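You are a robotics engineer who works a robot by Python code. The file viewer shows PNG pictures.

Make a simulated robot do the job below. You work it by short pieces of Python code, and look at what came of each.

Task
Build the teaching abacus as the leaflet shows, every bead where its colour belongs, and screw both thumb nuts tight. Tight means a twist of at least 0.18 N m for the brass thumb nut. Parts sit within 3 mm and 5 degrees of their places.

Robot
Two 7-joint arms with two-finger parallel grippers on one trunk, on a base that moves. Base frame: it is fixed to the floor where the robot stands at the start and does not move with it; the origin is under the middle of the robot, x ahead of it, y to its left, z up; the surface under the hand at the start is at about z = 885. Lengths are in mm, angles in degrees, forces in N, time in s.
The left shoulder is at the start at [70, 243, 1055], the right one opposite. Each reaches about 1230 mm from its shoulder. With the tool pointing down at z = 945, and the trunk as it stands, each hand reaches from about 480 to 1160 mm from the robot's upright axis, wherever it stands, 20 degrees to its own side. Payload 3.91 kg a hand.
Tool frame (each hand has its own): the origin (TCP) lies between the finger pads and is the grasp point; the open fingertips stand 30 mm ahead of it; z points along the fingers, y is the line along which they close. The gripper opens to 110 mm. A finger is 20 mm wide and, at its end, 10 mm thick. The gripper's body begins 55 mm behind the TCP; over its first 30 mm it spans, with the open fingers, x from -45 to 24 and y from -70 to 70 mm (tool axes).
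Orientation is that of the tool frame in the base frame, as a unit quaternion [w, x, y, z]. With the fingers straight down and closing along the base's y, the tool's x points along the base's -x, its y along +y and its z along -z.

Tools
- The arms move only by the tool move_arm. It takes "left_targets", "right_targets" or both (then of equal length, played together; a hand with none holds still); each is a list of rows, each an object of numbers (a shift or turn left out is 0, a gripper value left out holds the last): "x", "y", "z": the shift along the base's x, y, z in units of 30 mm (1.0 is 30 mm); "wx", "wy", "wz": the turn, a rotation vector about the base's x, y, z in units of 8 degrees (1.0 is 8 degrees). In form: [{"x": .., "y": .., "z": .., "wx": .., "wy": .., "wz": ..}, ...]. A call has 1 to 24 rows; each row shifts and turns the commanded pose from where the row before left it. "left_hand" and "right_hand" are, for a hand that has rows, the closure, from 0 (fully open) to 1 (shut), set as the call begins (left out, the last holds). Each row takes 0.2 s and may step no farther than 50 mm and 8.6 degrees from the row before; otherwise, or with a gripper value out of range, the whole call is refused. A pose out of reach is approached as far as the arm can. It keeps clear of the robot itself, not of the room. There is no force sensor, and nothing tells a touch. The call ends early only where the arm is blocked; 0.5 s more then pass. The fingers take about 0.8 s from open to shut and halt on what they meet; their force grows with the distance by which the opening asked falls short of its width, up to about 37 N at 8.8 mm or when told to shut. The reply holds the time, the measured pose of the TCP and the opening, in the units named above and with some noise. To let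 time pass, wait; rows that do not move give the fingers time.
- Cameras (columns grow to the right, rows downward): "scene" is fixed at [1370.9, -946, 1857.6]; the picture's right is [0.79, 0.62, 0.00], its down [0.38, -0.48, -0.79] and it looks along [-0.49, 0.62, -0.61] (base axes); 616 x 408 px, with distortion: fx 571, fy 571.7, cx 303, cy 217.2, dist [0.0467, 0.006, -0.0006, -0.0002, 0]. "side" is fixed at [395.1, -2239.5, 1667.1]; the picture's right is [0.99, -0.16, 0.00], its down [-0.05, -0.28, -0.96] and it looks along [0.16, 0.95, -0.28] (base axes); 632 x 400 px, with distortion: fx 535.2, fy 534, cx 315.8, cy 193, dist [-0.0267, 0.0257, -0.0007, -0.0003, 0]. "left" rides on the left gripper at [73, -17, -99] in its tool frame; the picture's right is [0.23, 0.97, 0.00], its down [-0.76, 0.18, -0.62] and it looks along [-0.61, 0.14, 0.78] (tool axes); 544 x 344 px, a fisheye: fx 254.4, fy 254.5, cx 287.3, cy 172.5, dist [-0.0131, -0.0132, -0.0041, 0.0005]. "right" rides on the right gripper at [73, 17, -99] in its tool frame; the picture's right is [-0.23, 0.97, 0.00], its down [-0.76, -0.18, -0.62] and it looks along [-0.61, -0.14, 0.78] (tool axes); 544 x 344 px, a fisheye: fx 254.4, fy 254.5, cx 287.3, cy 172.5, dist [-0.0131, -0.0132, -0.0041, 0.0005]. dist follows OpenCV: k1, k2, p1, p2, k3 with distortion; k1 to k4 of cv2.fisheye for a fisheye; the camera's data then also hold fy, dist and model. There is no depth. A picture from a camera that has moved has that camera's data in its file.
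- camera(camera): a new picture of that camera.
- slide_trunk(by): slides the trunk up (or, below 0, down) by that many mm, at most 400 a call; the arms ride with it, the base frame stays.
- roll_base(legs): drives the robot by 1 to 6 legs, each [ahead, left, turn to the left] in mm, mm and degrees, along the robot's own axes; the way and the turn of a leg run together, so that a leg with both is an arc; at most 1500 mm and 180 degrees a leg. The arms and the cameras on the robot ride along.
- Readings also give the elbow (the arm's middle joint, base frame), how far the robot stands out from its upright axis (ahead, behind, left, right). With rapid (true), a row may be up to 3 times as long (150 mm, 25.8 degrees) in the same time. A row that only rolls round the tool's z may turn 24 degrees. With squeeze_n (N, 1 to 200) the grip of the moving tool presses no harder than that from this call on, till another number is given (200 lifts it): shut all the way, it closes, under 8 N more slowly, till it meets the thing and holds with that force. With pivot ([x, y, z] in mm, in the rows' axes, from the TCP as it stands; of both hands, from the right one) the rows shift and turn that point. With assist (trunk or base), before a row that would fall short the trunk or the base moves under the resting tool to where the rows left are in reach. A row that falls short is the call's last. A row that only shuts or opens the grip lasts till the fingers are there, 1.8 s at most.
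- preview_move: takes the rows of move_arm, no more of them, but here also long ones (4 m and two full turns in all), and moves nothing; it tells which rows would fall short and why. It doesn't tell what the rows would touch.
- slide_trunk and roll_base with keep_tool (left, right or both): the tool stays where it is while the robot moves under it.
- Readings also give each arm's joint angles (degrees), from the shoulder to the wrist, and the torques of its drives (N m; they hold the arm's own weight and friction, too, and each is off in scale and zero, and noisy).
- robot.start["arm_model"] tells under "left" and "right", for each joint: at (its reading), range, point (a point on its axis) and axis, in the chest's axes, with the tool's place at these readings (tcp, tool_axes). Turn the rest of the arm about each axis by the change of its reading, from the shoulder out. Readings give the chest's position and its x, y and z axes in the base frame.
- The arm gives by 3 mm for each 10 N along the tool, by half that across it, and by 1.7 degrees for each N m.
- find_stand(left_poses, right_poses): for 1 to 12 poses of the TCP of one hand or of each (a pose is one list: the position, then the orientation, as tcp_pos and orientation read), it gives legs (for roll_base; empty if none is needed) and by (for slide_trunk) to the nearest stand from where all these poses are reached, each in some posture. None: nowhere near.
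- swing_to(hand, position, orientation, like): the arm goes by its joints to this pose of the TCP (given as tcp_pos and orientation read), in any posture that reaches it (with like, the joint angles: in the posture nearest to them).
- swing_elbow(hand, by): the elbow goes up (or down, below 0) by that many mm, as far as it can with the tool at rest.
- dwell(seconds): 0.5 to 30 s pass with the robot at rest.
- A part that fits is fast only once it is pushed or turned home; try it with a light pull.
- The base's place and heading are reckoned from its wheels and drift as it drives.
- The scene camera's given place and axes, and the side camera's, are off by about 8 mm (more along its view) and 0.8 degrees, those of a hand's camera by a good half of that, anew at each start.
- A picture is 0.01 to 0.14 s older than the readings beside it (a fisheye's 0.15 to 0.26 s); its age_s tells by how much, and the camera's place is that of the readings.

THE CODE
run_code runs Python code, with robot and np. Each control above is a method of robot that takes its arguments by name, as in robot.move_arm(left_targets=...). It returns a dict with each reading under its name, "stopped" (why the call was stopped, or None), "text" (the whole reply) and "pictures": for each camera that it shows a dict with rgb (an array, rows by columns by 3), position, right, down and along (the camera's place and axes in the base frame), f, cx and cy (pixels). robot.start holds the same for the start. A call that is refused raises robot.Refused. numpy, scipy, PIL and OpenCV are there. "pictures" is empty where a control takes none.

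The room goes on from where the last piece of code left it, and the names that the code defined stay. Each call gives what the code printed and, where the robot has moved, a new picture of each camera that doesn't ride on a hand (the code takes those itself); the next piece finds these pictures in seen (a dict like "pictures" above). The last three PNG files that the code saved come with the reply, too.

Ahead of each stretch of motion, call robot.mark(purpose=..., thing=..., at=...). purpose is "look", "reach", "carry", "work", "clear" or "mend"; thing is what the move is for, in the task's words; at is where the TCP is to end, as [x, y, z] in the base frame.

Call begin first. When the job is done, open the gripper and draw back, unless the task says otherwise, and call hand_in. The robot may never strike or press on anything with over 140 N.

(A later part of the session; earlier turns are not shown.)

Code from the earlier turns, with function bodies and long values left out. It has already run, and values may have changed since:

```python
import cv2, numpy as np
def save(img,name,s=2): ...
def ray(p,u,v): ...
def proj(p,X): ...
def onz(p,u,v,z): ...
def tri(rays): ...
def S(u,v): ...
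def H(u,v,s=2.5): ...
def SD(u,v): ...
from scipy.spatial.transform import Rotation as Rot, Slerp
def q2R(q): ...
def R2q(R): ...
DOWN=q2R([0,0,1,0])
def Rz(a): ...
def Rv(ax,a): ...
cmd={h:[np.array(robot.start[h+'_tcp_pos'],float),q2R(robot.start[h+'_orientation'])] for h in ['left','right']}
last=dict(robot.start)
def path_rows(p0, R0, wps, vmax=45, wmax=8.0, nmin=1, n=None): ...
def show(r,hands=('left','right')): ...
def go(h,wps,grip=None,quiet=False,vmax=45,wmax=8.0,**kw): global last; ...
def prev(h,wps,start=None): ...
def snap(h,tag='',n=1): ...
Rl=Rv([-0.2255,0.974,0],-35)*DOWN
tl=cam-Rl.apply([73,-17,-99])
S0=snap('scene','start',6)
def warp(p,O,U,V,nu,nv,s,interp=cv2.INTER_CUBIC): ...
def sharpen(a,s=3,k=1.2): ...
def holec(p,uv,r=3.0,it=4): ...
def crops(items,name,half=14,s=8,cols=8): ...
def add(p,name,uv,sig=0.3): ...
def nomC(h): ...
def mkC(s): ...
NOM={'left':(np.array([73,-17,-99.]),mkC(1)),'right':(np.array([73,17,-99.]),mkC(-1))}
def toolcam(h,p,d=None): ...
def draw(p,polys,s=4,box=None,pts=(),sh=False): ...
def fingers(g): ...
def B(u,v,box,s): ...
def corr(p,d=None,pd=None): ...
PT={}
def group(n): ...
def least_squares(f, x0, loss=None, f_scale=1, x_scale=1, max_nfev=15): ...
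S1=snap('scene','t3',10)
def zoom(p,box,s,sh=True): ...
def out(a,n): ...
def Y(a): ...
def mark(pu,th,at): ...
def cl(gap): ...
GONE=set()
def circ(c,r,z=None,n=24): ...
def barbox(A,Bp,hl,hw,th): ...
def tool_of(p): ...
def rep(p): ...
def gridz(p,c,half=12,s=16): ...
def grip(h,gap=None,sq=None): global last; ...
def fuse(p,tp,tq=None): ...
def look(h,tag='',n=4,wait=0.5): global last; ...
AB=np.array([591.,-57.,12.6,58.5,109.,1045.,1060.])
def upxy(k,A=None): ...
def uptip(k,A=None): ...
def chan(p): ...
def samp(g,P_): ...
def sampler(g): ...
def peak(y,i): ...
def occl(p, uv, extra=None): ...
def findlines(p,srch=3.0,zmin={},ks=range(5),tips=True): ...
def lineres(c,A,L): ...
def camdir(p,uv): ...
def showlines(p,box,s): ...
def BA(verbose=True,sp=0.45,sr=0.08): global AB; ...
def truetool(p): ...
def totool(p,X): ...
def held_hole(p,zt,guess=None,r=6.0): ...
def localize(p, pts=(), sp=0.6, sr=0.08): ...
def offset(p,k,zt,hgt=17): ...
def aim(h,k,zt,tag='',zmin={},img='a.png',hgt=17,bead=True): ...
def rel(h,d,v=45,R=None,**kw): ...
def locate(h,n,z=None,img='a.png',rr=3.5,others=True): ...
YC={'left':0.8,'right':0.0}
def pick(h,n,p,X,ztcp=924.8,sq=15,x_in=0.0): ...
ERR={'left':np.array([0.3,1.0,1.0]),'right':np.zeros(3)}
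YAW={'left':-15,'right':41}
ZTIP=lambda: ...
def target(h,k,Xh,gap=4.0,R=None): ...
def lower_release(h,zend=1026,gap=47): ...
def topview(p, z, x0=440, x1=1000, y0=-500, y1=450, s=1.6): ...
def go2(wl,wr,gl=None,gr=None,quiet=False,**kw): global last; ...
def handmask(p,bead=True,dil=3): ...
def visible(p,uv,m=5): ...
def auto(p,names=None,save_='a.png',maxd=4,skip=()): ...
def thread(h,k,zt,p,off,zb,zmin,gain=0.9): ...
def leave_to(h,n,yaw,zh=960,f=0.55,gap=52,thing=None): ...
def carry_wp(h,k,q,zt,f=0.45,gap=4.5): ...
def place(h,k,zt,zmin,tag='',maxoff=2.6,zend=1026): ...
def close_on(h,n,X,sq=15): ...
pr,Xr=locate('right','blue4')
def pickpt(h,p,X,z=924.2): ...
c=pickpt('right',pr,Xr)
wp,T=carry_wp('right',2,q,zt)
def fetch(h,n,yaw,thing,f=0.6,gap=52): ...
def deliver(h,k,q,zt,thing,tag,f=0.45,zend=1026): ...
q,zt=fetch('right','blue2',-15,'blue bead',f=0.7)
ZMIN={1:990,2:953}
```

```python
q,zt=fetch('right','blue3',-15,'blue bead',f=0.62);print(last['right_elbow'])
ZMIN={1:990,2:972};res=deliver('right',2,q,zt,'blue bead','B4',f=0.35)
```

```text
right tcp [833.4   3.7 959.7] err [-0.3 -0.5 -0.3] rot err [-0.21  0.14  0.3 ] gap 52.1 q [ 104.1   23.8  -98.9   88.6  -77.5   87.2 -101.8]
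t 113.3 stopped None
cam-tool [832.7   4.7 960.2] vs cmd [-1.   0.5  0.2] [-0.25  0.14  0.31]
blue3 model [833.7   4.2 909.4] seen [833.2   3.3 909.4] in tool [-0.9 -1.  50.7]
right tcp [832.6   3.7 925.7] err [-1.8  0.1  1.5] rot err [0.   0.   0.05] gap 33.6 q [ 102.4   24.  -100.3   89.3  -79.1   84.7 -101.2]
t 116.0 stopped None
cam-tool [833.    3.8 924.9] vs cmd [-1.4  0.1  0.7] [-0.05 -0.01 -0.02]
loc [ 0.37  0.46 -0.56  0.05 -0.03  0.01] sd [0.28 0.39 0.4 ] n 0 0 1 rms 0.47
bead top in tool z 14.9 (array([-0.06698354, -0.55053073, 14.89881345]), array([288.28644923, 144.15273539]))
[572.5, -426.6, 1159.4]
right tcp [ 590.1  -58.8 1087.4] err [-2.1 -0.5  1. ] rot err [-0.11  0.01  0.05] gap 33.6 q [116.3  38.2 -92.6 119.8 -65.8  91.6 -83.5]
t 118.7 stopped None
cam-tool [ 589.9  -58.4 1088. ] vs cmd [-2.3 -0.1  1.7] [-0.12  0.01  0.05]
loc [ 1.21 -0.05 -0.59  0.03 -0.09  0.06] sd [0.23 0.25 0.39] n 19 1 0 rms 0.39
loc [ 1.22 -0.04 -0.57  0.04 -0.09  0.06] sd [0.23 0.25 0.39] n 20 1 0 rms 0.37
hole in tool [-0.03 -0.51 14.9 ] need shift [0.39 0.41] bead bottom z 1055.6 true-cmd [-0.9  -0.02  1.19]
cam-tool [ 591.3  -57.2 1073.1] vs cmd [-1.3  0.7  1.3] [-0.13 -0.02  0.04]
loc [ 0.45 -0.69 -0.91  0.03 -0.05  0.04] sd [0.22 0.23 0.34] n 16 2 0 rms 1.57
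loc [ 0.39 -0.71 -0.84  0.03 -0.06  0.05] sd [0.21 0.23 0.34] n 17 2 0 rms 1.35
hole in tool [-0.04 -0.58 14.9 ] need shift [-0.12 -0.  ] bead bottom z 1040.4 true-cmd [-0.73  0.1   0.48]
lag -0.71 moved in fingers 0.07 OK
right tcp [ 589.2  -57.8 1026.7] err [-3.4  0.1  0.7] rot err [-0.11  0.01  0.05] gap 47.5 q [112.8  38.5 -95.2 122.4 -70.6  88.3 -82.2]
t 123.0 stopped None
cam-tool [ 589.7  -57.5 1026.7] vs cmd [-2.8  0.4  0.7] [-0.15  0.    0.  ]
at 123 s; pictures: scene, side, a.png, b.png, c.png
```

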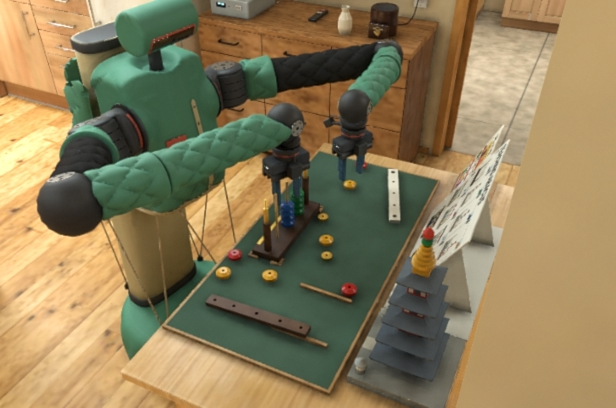

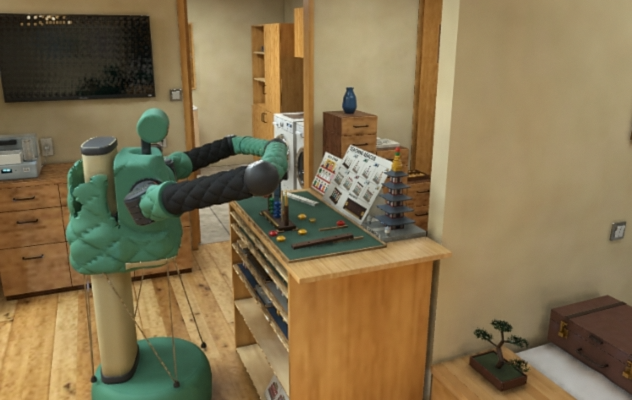

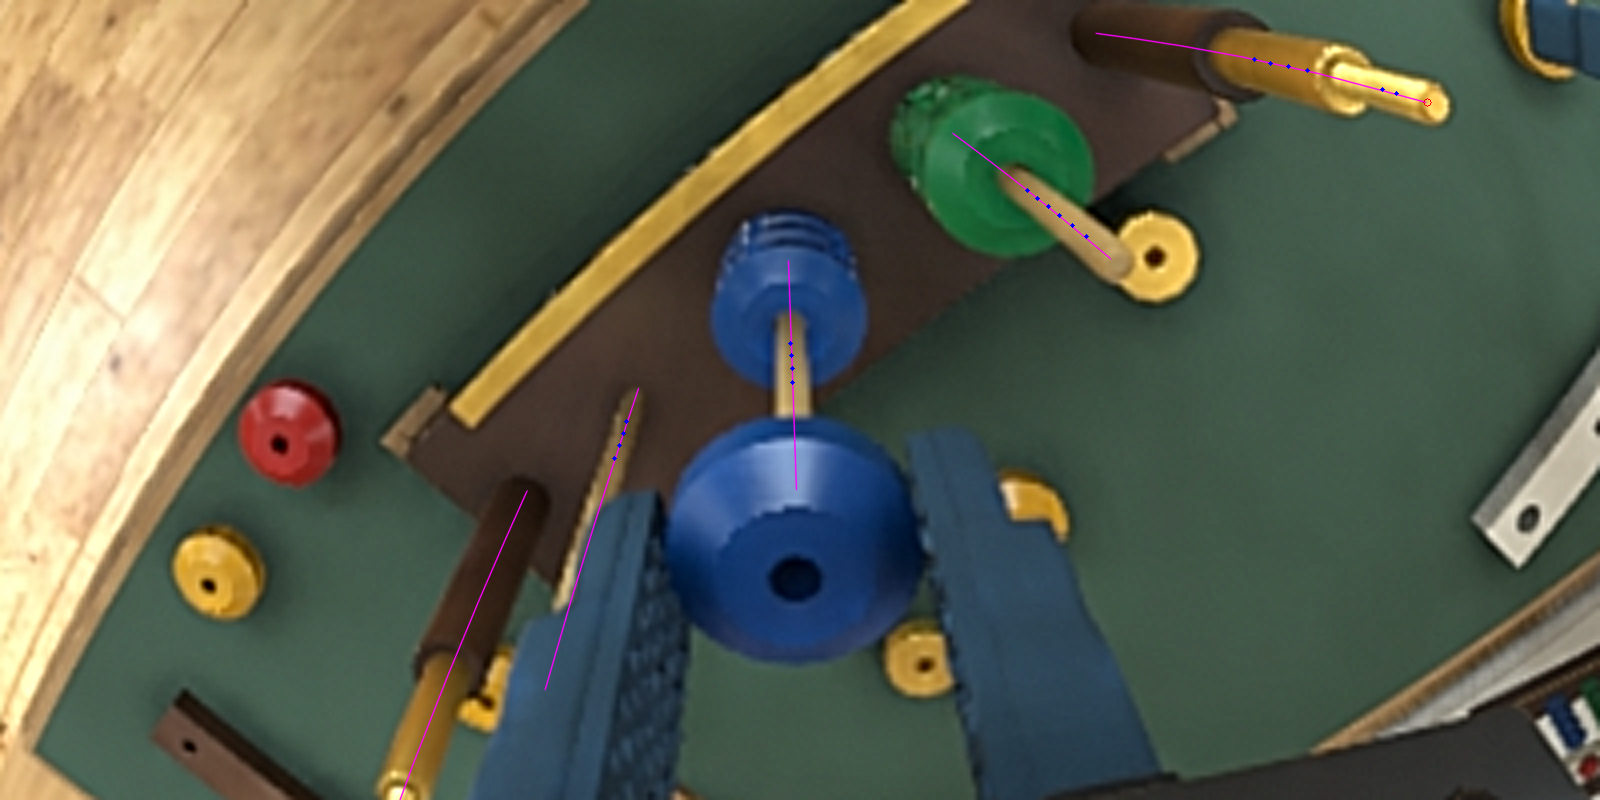

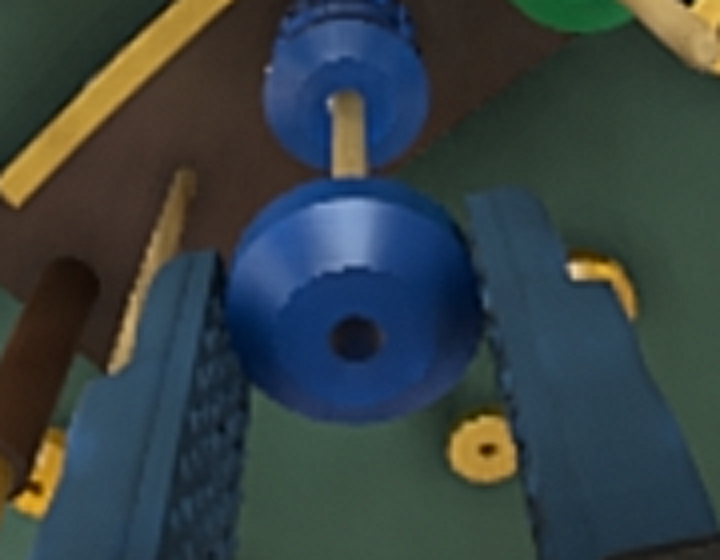

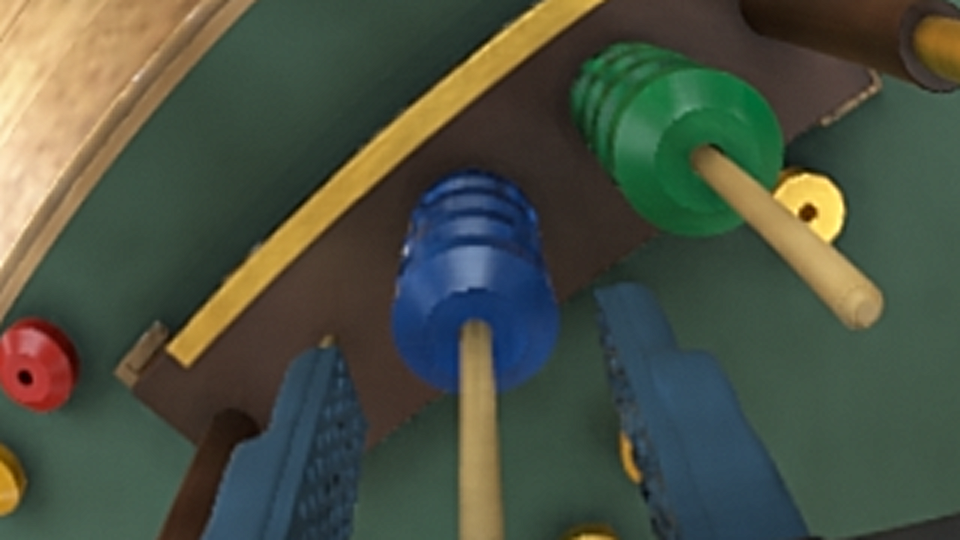

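```python
S3=snap('scene','t123',6);D3=snap('side','t123',6)
def boxl(t,R,x0,x1,y0,y1,z0,z1):
    f=lambda z:[t+R.apply([x,y,z]) for x,y in((x0,y0),(x1,y0),(x1,y1),(x0,y1),(x0,y0))]
    a,b=f(z0),f(z1);return [a,b]+[[u,v] for u,v in zip(a,b)]
def handview(S_,h,t,R,half=55,s=7):
    c=corr(S_);uv=proj(c,t+R.apply([0,0,-70]))[0];box=(int(uv[0])-half,max(int(uv[1])-half,0),int(uv[0])+half,max(int(uv[1])-half,0)+2*half)
    pl=boxl(t,R,-45,24,-70,70,-55,-85)
    return np.hstack([draw(c,pl,s,box,pts=[t+R.apply(NOM[h][0])],sh=True),draw(c,[],s,box,sh=True)])
out(handview(S3,'left',*cmd['left']),'a.png')
out(handview(S0,'right',np.array(robot.start['right_tcp_pos']),DOWN,70,5),'b.png')
out(handview(S1,'left',tl,Rl),'c.png')
```

```text
at 123 s; pictures: a.png, b.png, c.png
```

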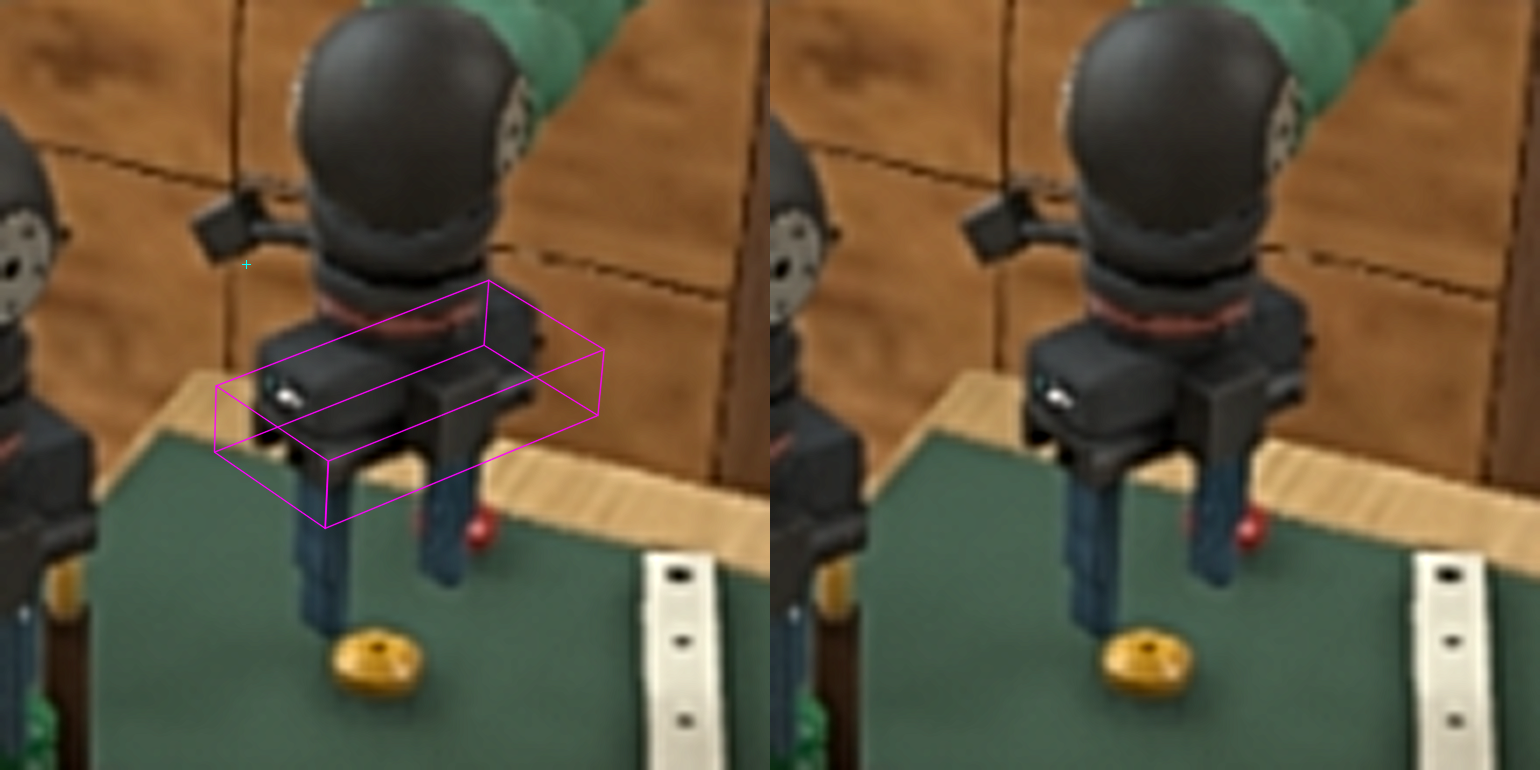

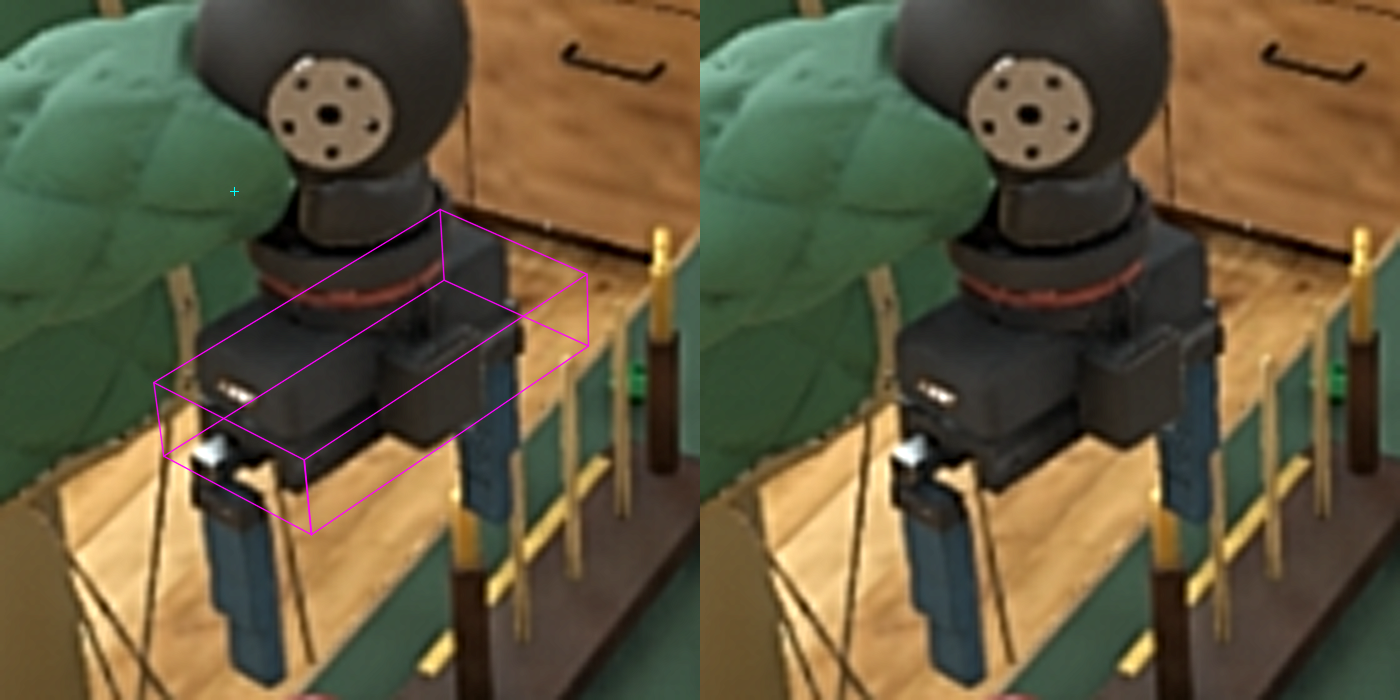

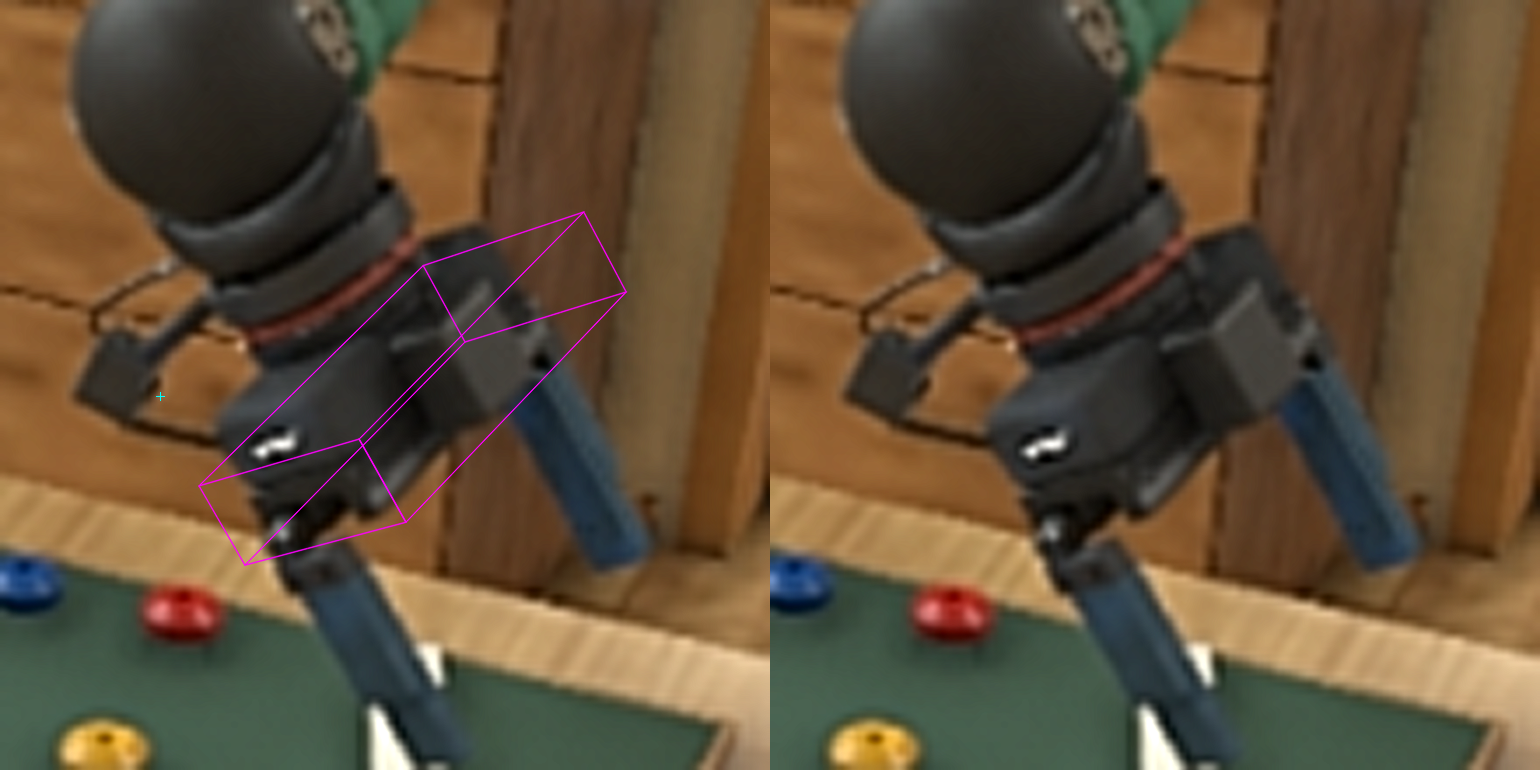

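```python
def obstacle_pts(extra=()):
    L=[]
    for k in range(5):
        xy=upxy(k)
        for z in np.arange(905,(1066 if k in(0,4) else 1050.1),3.):
            r=(9.5 if z<1001 else 6 if z<1041 else 3) if k in(0,4) else (18 if z<982 else 3)
            L.append([*xy,z,r])
    h=np.radians(AB[2]);u=np.array([-np.sin(h),np.cos(h)]);f=np.array([np.cos(h),np.sin(h)])
    for s in np.arange(-126,127,4.):
        for t in(-36,36): L.append([*(AB[:2]+u*s+f*t),906,0.5]);L.append([*(AB[:2]+u*s+f*t),897,0.5])
    for t in np.arange(-36,37,4.):
        for s in(-126,126): L.append([*(AB[:2]+u*s+f*t),906,0.5])
    for s in(-1,1):
        for t in(-1,1):
            for a in np.arange(0,26,4.):
                L.append([*(AB[:2]+u*s*(130-a)+f*t*40),897,3.5]);L.append([*(AB[:2]+u*s*130+f*t*(40-a)),897,3.5])
    for a in np.linspace(0,1,34): L.append([*(np.array([874.4,-168])*(1-a)+np.array([748,-196.5])*a),896,4])
    for n in PT:
        if n not in GONE and group(n) in('bead','nut') and n not in extra: L.append([PT[n][0],PT[n][1],899,18 if group(n)=='bead' else 15])
    return np.array(L)
def clearance(h,t,R,gap,O):
    X=R.inv().apply(O[:,:3]-t);r=O[:,3];s=-1 if h=='left' else 1
    def bx(x0,x1,y0,y1,z0,z1):
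        d=np.maximum(np.maximum([x0,y0,z0]-X,X-[x1,y1,z1]),0);return np.hypot(np.maximum(np.hypot(d[:,0],d[:,1])-r,-5).clip(0),d[:,2]).min()
    g=gap/2;o={}
    o['body']=min(bx(-24,24,-60,60,-112,-55),bx(-45,-24,-20,20,-112,-55))
    o['cam']=min(bx(66,102,s*20-18,s*20+18,-135,-95),bx(30,70,s*14-10,s*14+10,-140,-110))
    o['fing']=min(min(bx(-10,10,*sorted((q*g,q*(g+10))),4,30),bx(-10,10,*sorted((q*g,q*(g+16))),-45,4),bx(-13,13,*sorted((q*g,q*(g+20))),-55,-43)) for q in(1,-1))
    dz=np.maximum(np.maximum(-145-X[:,2],X[:,2]+105),0);o['flange']=np.hypot((np.hypot(X[:,0],X[:,1])-38-r).clip(0),dz).min()
    o['ball']=(np.linalg.norm(X-[0,0,-190],axis=1)-50-r).min()
    return o
def scan(h,n,gap=50,z=924,yaws=range(-120,121,15)):
    O=obstacle_pts((n,));print(n,h,end=': ')
    for yw in yaws:
        o=clearance(h,np.array([PT[n][0],PT[n][1],z]),Y(yw),gap,O);k=min(o,key=o.get);print(f'{yw}:{o[k]:.0f}{k[0:2]}',end=' ')
    print()
for n in('yel2','yel3','yel4','red3','red2'): scan('right',n)
scan('left','yel2');scan('left','nut1',44,922,range(-180,181,15));scan('right','nut2',44,922);scan('left','redL')
def pathclear(h,wps,gap,skip=(),start=None):
    O=obstacle_pts(skip);p,R=start or cmd[h];best=(1e9,)
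    for w in wps:
        p1=np.array(w[0],float);R1=w[1] if w[1] is not None else R;sl=Slerp([0,1],Rot.concatenate([R,R1]))
        for a in np.linspace(0,1,15):
            o=clearance(h,p+(p1-p)*a,sl([a])[0],gap,O);o.pop('fing') if (p+(p1-p)*a)[2]<1100 and min(np.linalg.norm((p+(p1-p)*a)[:2]-upxy(k)) for k in range(5))<6 else None
            k=min(o,key=o.get)
            if o[k]<best[0]: best=(round(float(o[k]),1),k,(p+(p1-p)*a).round(0))
        p,R=p1,R1
    return best
```

```text
yel2 right: -120:9fi -105:14fi -90:22fi -75:30fi -60:29bo -45:31bo -30:31fi -15:21ca 0:15fi 15:6ca 30:1ca 45:9fi 60:9fi 75:14fi 90:22fi 105:30fi 120:29bo 
yel3 right: -120:19fi -105:18ca -90:14ca -75:22ca -60:41fi -45:34fi -30:26fi -15:18fi 0:14fi 15:15fi 30:14fi 45:14fi 60:19fi 75:27fi 90:36fi 105:42fi 120:41fi 
yel4 right: -120:11bo -105:12bo -90:26bo -75:37fi -60:17ca -45:0ca -30:0ca -15:0ca 0:9fi 15:11fi 30:10fi 45:11fi 60:11bo 75:12bo 90:26bo 105:25bo 120:26bo 
red3 right: -120:0ca -105:0ca -90:8ca -75:6fi -60:0fi -45:0fi -30:0fi -15:2fi 0:10fi 15:15fi 30:14fi 45:14fi 60:19fi 75:21fi 90:14fi 105:6fi 120:0fi 
red2 right: -120:0fi -105:4fi -90:11fi -75:14fi -60:6fi -45:0fi -30:0fi -15:0fi 0:0fi 15:0fi 30:0fi 45:0fi 60:0fi 75:4fi 90:11fi 105:14fi 120:6fi 
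yel2 left: -120:9fi -105:14fi -90:22fi -75:30fi -60:29bo -45:23ca -30:17ca -15:10ca 0:4ca 15:9ca 30:9fi 45:9fi 60:9fi 75:14fi 90:22fi 105:30fi 120:29bo 
nut1 left: -180:6bo -165:2bo -150:2fi -135:0fi -120:0bo -105:0bo -90:0bo -75:0bo -60:0bo -45:0bo -30:0bo -15:0ca 0:4ca 15:0ca 30:0ca 45:0ca 60:0bo 75:0bo 90:0bo 105:0bo 120:0bo 135:0bo 150:0bo 165:2bo 180:6bo 
nut2 right: -120:9fi -105:12fi -90:19fi -75:27fi -60:33fi -45:34fi -30:28fi -15:20fi 0:13fi 15:9fi 30:9fi 45:9fi 60:9fi 75:12fi 90:19fi 105:27fi 120:33fi 
redL left: -120:67fi -105:74fi -90:83fi -75:90fi -60:86fi -45:78fi -30:70fi -15:64fi 0:60fi 15:61fi 30:60fi 45:62fi 60:67fi 75:74fi 90:83fi 105:90fi 120:86fi
at 123 s; pictures: none, as the robot has not moved
```

```python
ERR['right']=np.array([-0.5,0.1,0.5])
def leave_to(h,n,yaw,zh=960,f=0.55,gap=52,thing=None):
    b=PT[n];c0=cmd[h][0].copy();mid=c0+(b-c0)*f;mid[2]=1108
    Rm=Slerp([0,1],Rot.concatenate([cmd[h][1],Y(yaw)]))([f])[0]
    return [(np.array([c0[0],c0[1],1110]),None,43),(mid,Rm),(np.array([b[0],b[1],zh+(50 if f<0.8 else 90)]),Y(yaw)),(np.array([b[0],b[1],zh]),None,26 if f<0.8 else 31)]
def carry_wp(h,k,q,zt,f=0.45,gap=4.5,lift=42):
    Xh,_=held_hole(q,zt);T=target(h,k,Xh,gap);c0=cmd[h][0].copy();mid=c0+(T-c0)*f;mid[2]=1114
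    Rm=Slerp([0,1],Rot.concatenate([cmd[h][1],Y(YAW[h])]))([f])[0]
    return [(c0+[0,0,lift],None),(mid,Rm),(np.array([T[0],T[1],1116]),Y(YAW[h])),(T,None,16)],T
def fetch(h,n,yaw,thing,f=0.6,gap=52,minc=8):
    b=PT[n];wp=leave_to(h,n,yaw,f=f);pc=pathclear(h,wp[1:]+[([b[0],b[1],924],None)],gap,(n,),(wp[0][0],cmd[h][1]));print('clear',pc);assert pc[0]>minc
    mark('reach',thing,[b[0],b[1],924])
    r=go(h,wp,grip=cl(gap));assert not r['stopped']
    p,X=locate(h,n,img=None);assert np.linalg.norm(X-PT[n])<4
    q,zt=pick(h,n,p,X);assert 31<last[h+'_finger_gap']<36
    return q,zt
def deliver(h,k,q,zt,thing,tag,f=0.45,zend=1026,lift=42):
    wp,T=carry_wp(h,k,q,zt,f,lift=lift);pc=pathclear(h,wp[:3],36);print('clear',pc);assert pc[0]>8
    mark('carry',thing,[T[0],T[1],zend]);r=go(h,wp);assert not r['stopped']
    return place(h,k,zt,ZMIN,tag,zend=zend)
q,zt=fetch('right','yel2',-38,'yellow bead',f=0.85)
ZMIN={1:990,2:990};res=deliver('right',3,q,zt,'yellow bead','Y1',f=0.15,lift=135)
```

```text
clear (33.5, 'fing', array([ 619.,  -52., 1109.]))
right tcp [698.9 -34.5 960.8] err [-1.5  0.1  0.8] rot err [0.04 0.11 0.44] gap 51.4 q [ 109.2   32.8 -101.9  109.8  -75.7   83.3  -67.9]
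t 125.5 stopped None
cam-tool [699.6 -34.2 961.1] vs cmd [-0.8  0.4  1.1] [0.02 0.02 0.44]
yel2 model [700.4 -34.6 909.4] seen [700.4 -35.3 909.4] in tool [-1.4 -0.4 51.6]
right tcp [699.1 -34.2 925.2] err [-2.5  1.   1. ] rot err [0.   0.   0.19] gap 33.7 q [ 106.9   32.8 -103.   110.3  -78.4   81.7  -67.1]
t 128.5 stopped None
cam-tool [699.  -33.8 925.2] vs cmd [-2.6  1.5  1. ] [-0.11  0.01  0.22]
loc [0. 0. 0. 0. 0. 0.] sd [0.5 0.5 0.5] n 0 0 0 rms None
bead top in tool z 15.73 (array([-0.63422506, -0.71155694, 15.7268092 ]), array([288.20136419, 144.2718946 ]))
clear (28.9, 'fing', array([ 605., -114., 1116.]))
right tcp [ 603.2 -115.3 1086.8] err [-1.7 -1.2 -0.1] rot err [-0.23  0.03 -0.06] gap 33.5 q [116.5  43.9 -93.5 120.3 -66.5  93.3 -88.5]
t 131.0 stopped None
cam-tool [ 603.4 -114.4 1086.9] vs cmd [-1.6 -0.3 -0. ] [-0.26  0.03 -0.07]
loc [ 0.67 -0.03 -0.76  0.05 -0.05  0.05] sd [0.24 0.24 0.38] n 21 2 0 rms 0.51
loc [ 0.68 -0.02 -0.74  0.05 -0.05  0.05] sd [0.24 0.24 0.38] n 20 2 0 rms 0.51
hole in tool [-0.46 -0.67 15.73] need shift [0.42 0.28] bead bottom z 1053.4 true-cmd [-0.77 -0.16 -0.72]
cam-tool [ 604.1 -114.3 1076. ] vs cmd [-1.1 -0.4  1.4] [-0.19 -0.02 -0.05]
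loc [ 0.49  0.23 -1.01  0.08 -0.04  0.07] sd [0.23 0.23 0.35] n 20 2 0 rms 0.39
loc [ 0.49  0.24 -0.98  0.07 -0.04  0.06] sd [0.23 0.23 0.35] n 20 2 0 rms 0.39
hole in tool [-0.52 -0.65 15.73] need shift [-0.27 -0.17] bead bottom z 1042.3 true-cmd [-0.54 -0.01  0.46]
lag 1.18 moved in fingers 0.06 OK
right tcp [ 603.2 -114.1 1028.1] err [-2.1 -0.2  2.1] rot err [-0.21  0.14 -0.06] gap 47.2 q [113.   44.4 -95.9 122.8 -71.1  89.9 -87.4]
t 134.8 stopped None
cam-tool [ 603.4 -114.  1027.5] vs cmd [-1.9 -0.2  1.5] [-0.26  0.12 -0.05]
at 135 s; pictures: scene, side, a.png, b.png, c.png
```

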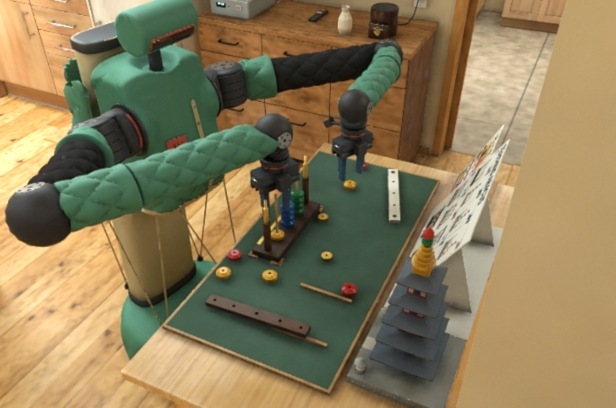

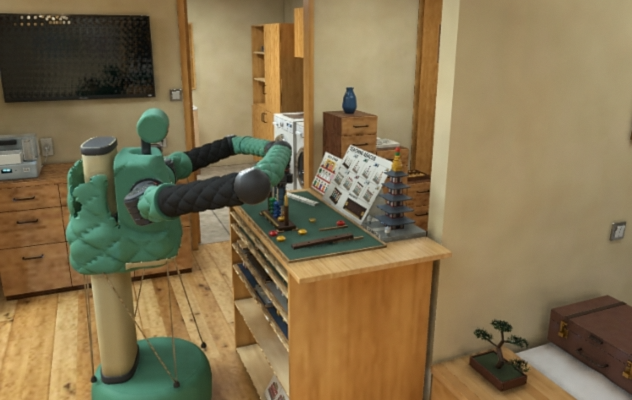

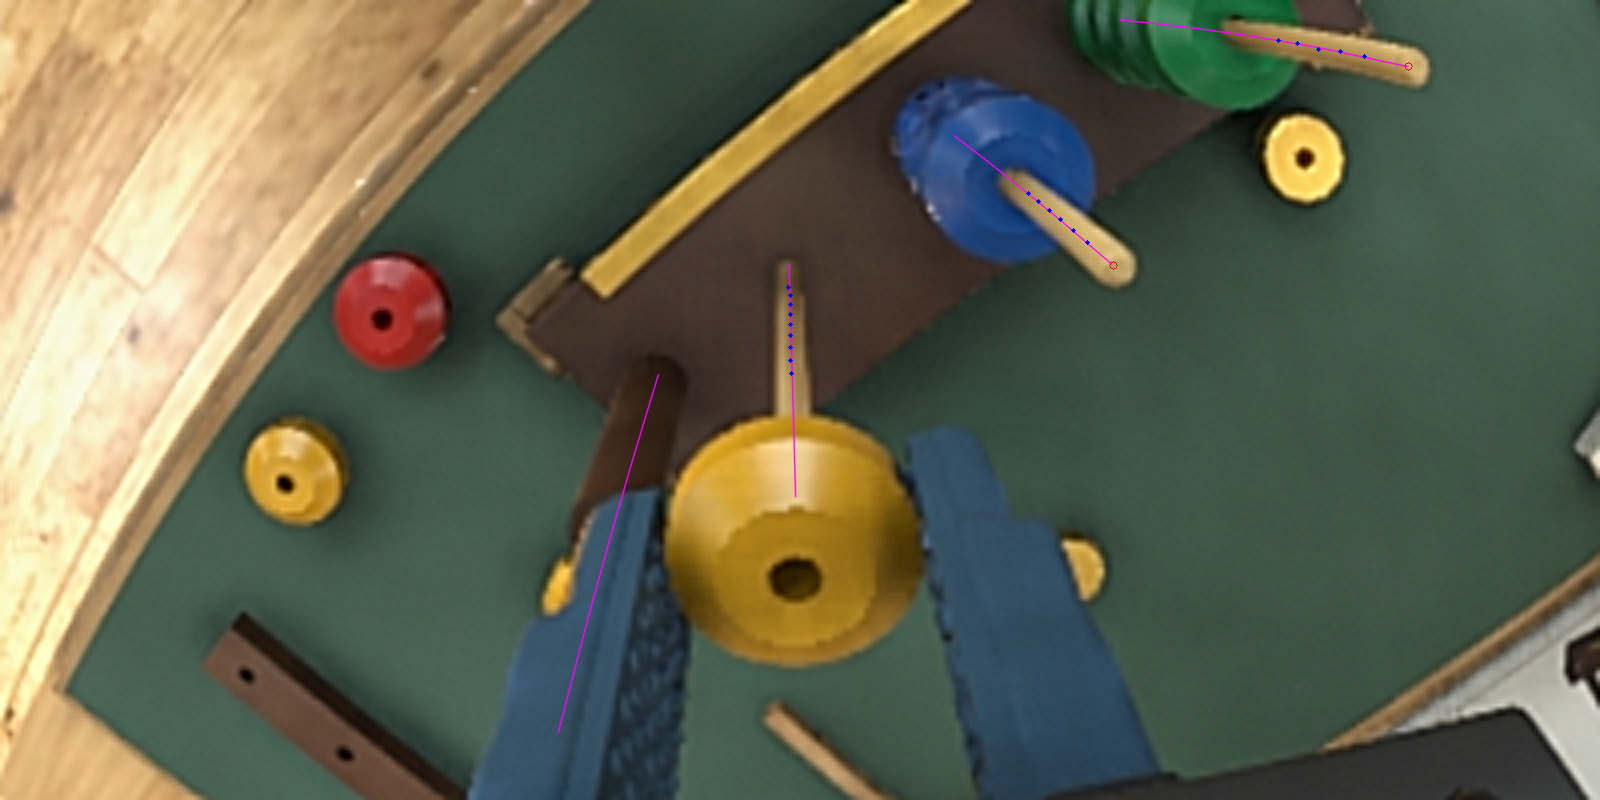

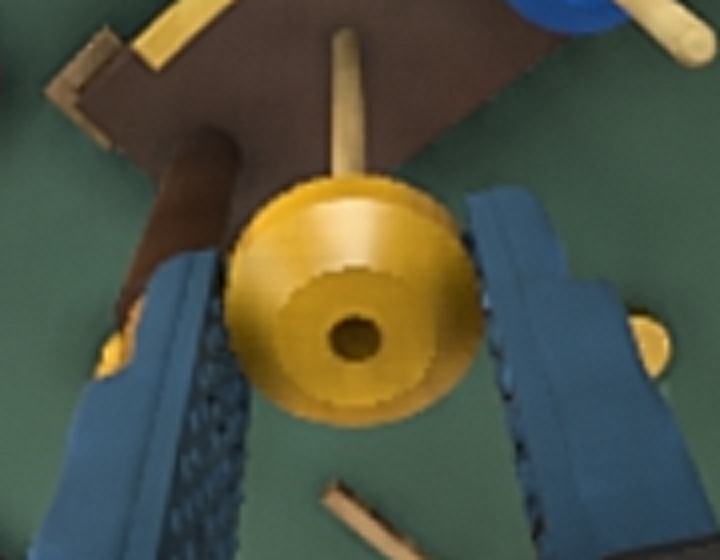

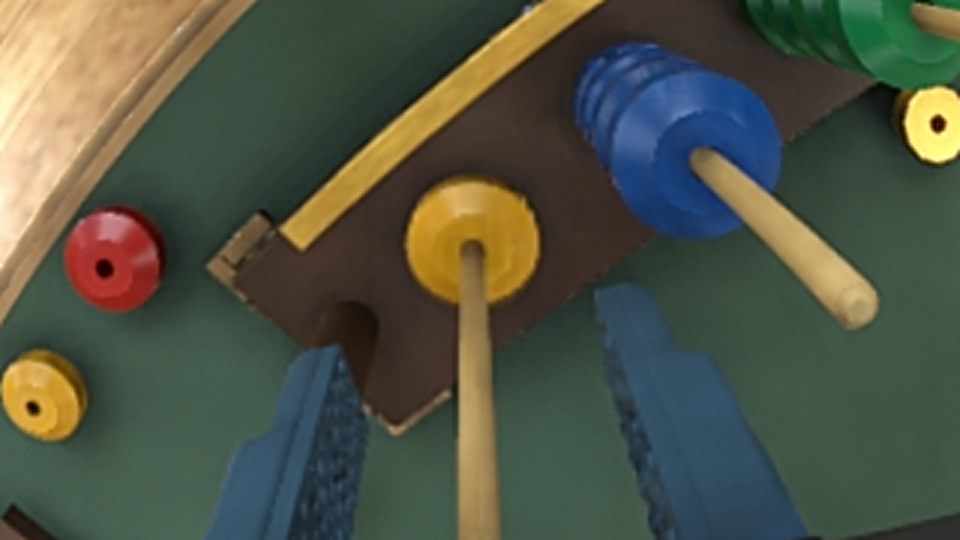

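```python
q,zt=fetch('right','yel4',-75,'yellow bead',f=0.9)
ZMIN={1:990,2:990,3:935};res=deliver('right',3,q,zt,'yellow bead','Y2',f=0.12,lift=135)
```

```text
clear (15.5, 'fing', array([ 623., -142., 1109.]))
right tcp [ 673.8 -221.8  961.8] err [-0.6  1.3  1.8] rot err [0.   0.   0.11] gap 52.3 q [ 113.1   52.4 -106.1  117.7  -77.    85.6  -42.3]
t 138.9 stopped None
cam-tool [ 673.  -221.8  961.6] vs cmd [-1.4  1.4  1.6] [-0.03  0.04  0.13]
yel4 model [ 674.4 -223.1  909.2] seen [ 672.9 -224.7  909.2] in tool [-2.8 -0.9 52.3]
right tcp [ 673.4 -224.4  925.2] err [-1.5  1.5  1. ] rot err [-0.02  0.16  0.11] gap 33.3 q [ 110.9   52.6 -107.7  118.2  -79.5   83.3  -42.2]
t 141.6 stopped None
cam-tool [ 674.6 -224.9  925.6] vs cmd [-0.3  1.   1.4] [-0.05  0.2   0.18]
loc [ 0.72  0.77 -1.32  0.09 -0.08  0.  ] sd [0.33 0.31 0.36] n 0 0 2 rms 0.58
bead top in tool z 14.98 (array([ 0.16440878, -0.41736063, 14.9766159 ]), array([288.43692832, 143.65373714]))
clear (21.1, 'fing', array([ 632., -157., 1115.]))
right tcp [ 605.6 -114.7 1087.4] err [-0.  -0.1  1.3] rot err [-0.1   0.13  0.05] gap 33.1 q [116.   43.8 -93.1 120.  -66.6  93.6 -88.6]
t 145.5 stopped None
cam-tool [ 605.5 -114.4 1086.9] vs cmd [-0.1  0.3  0.8] [-0.17  0.14  0.04]
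loc [ 0.27 -0.21 -1.03  0.01 -0.03  0.06] sd [0.24 0.24 0.39] n 13 2 0 rms 0.54
loc [ 0.29 -0.2  -1.02  0.02 -0.03  0.05] sd [0.24 0.24 0.39] n 13 2 0 rms 0.54
hole in tool [ 0.38 -0.56 14.98] need shift [-0.49  0.12] bead bottom z 1053.9 true-cmd [ 0.29  0.13 -0.25]
cam-tool [ 604.8 -113.1 1073.4] vs cmd [-0.3  1.4  0.1] [-0.14  0.11  0.04]
loc [ 0.17 -0.7  -0.08 -0.02 -0.    0.  ] sd [0.23 0.23 0.36] n 14 2 0 rms 0.24
loc [ 0.17 -0.72 -0.09 -0.02 -0.    0.  ] sd [0.23 0.23 0.36] n 14 2 0 rms 0.23
hole in tool [ 0.4  -0.52 14.98] need shift [ 0.4  -0.56] bead bottom z 1041.4 true-cmd [-0.15  0.66 -0.01]
lag 0.24 moved in fingers 0.04 OK
right tcp [ 604.5 -114.  1028. ] err [-0.7  0.5  2. ] rot err [-0.11  0.01  0.05] gap 47.2 q [112.7  44.4 -95.5 122.7 -71.2  90.1 -87.5]
t 149.9 stopped None
cam-tool [ 604.8 -114.1 1027.2] vs cmd [-0.3  0.4  1.2] [-0.13 -0.02  0.01]
at 150 s; pictures: scene, side, a.png, b.png, c.png
```

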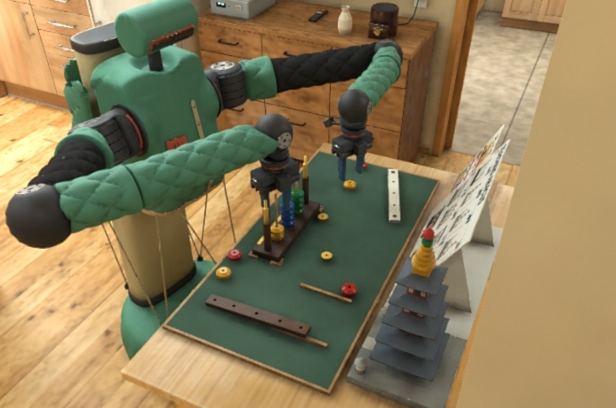

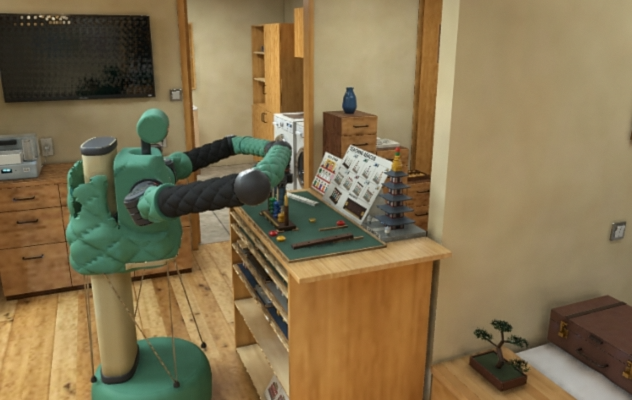

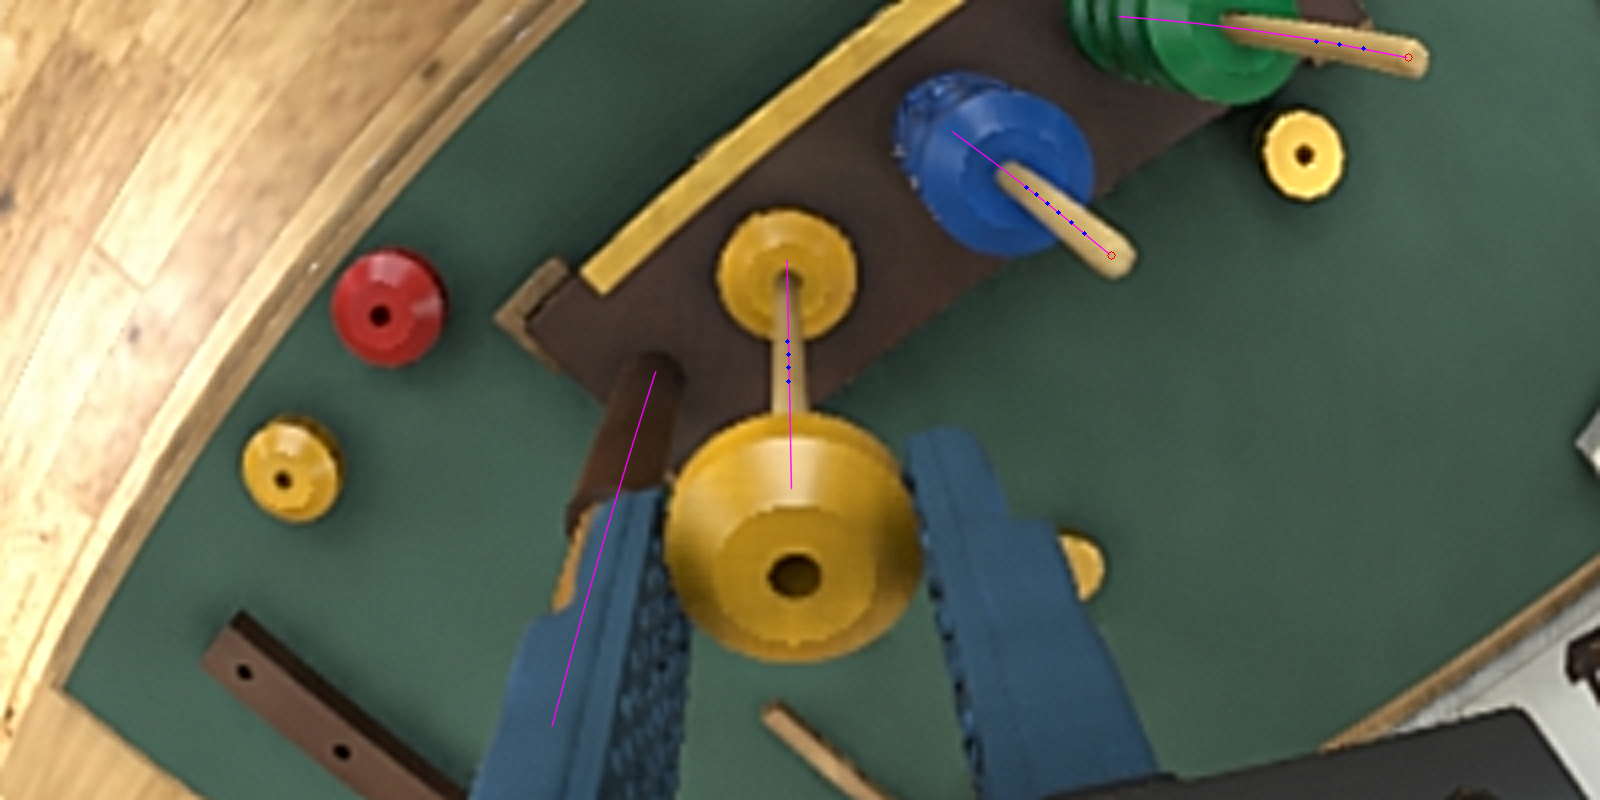

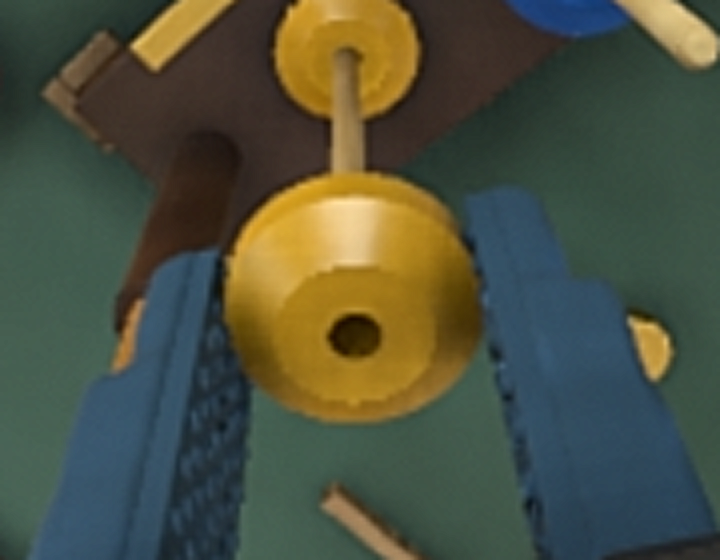

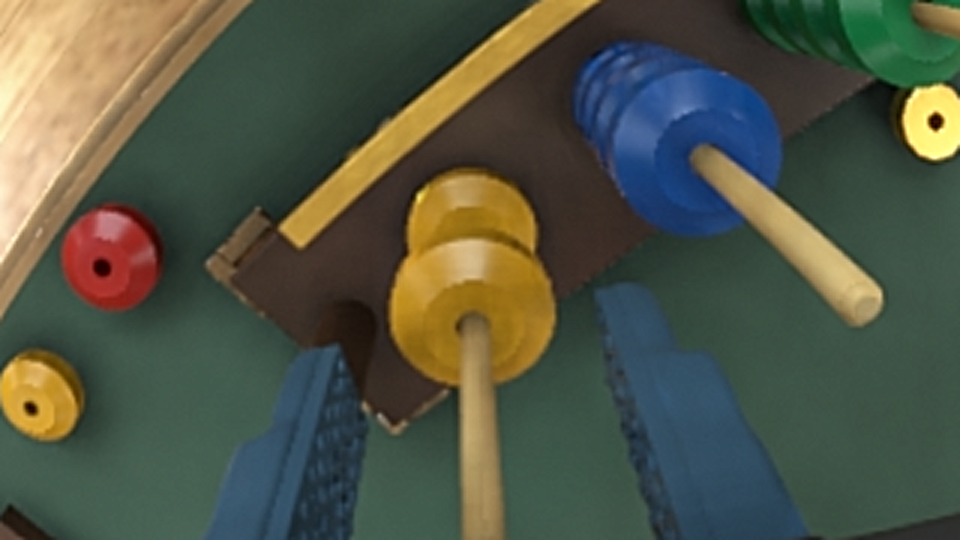

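```python
pp=look('right','Y2 check',wait=0.5);out(zoom(pp,(130,10,450,190),3),'c.png')
s=snap('scene','',4);out(zoom(s,(235,170,335,273),7),'a.png')
```

```text
cam-tool [ 604.7 -114.2 1027.1] vs cmd [-0.4  0.3  1.1] [-0.13 -0.01  0.01]
at 150 s; pictures: scene, side, c.png, a.png
```

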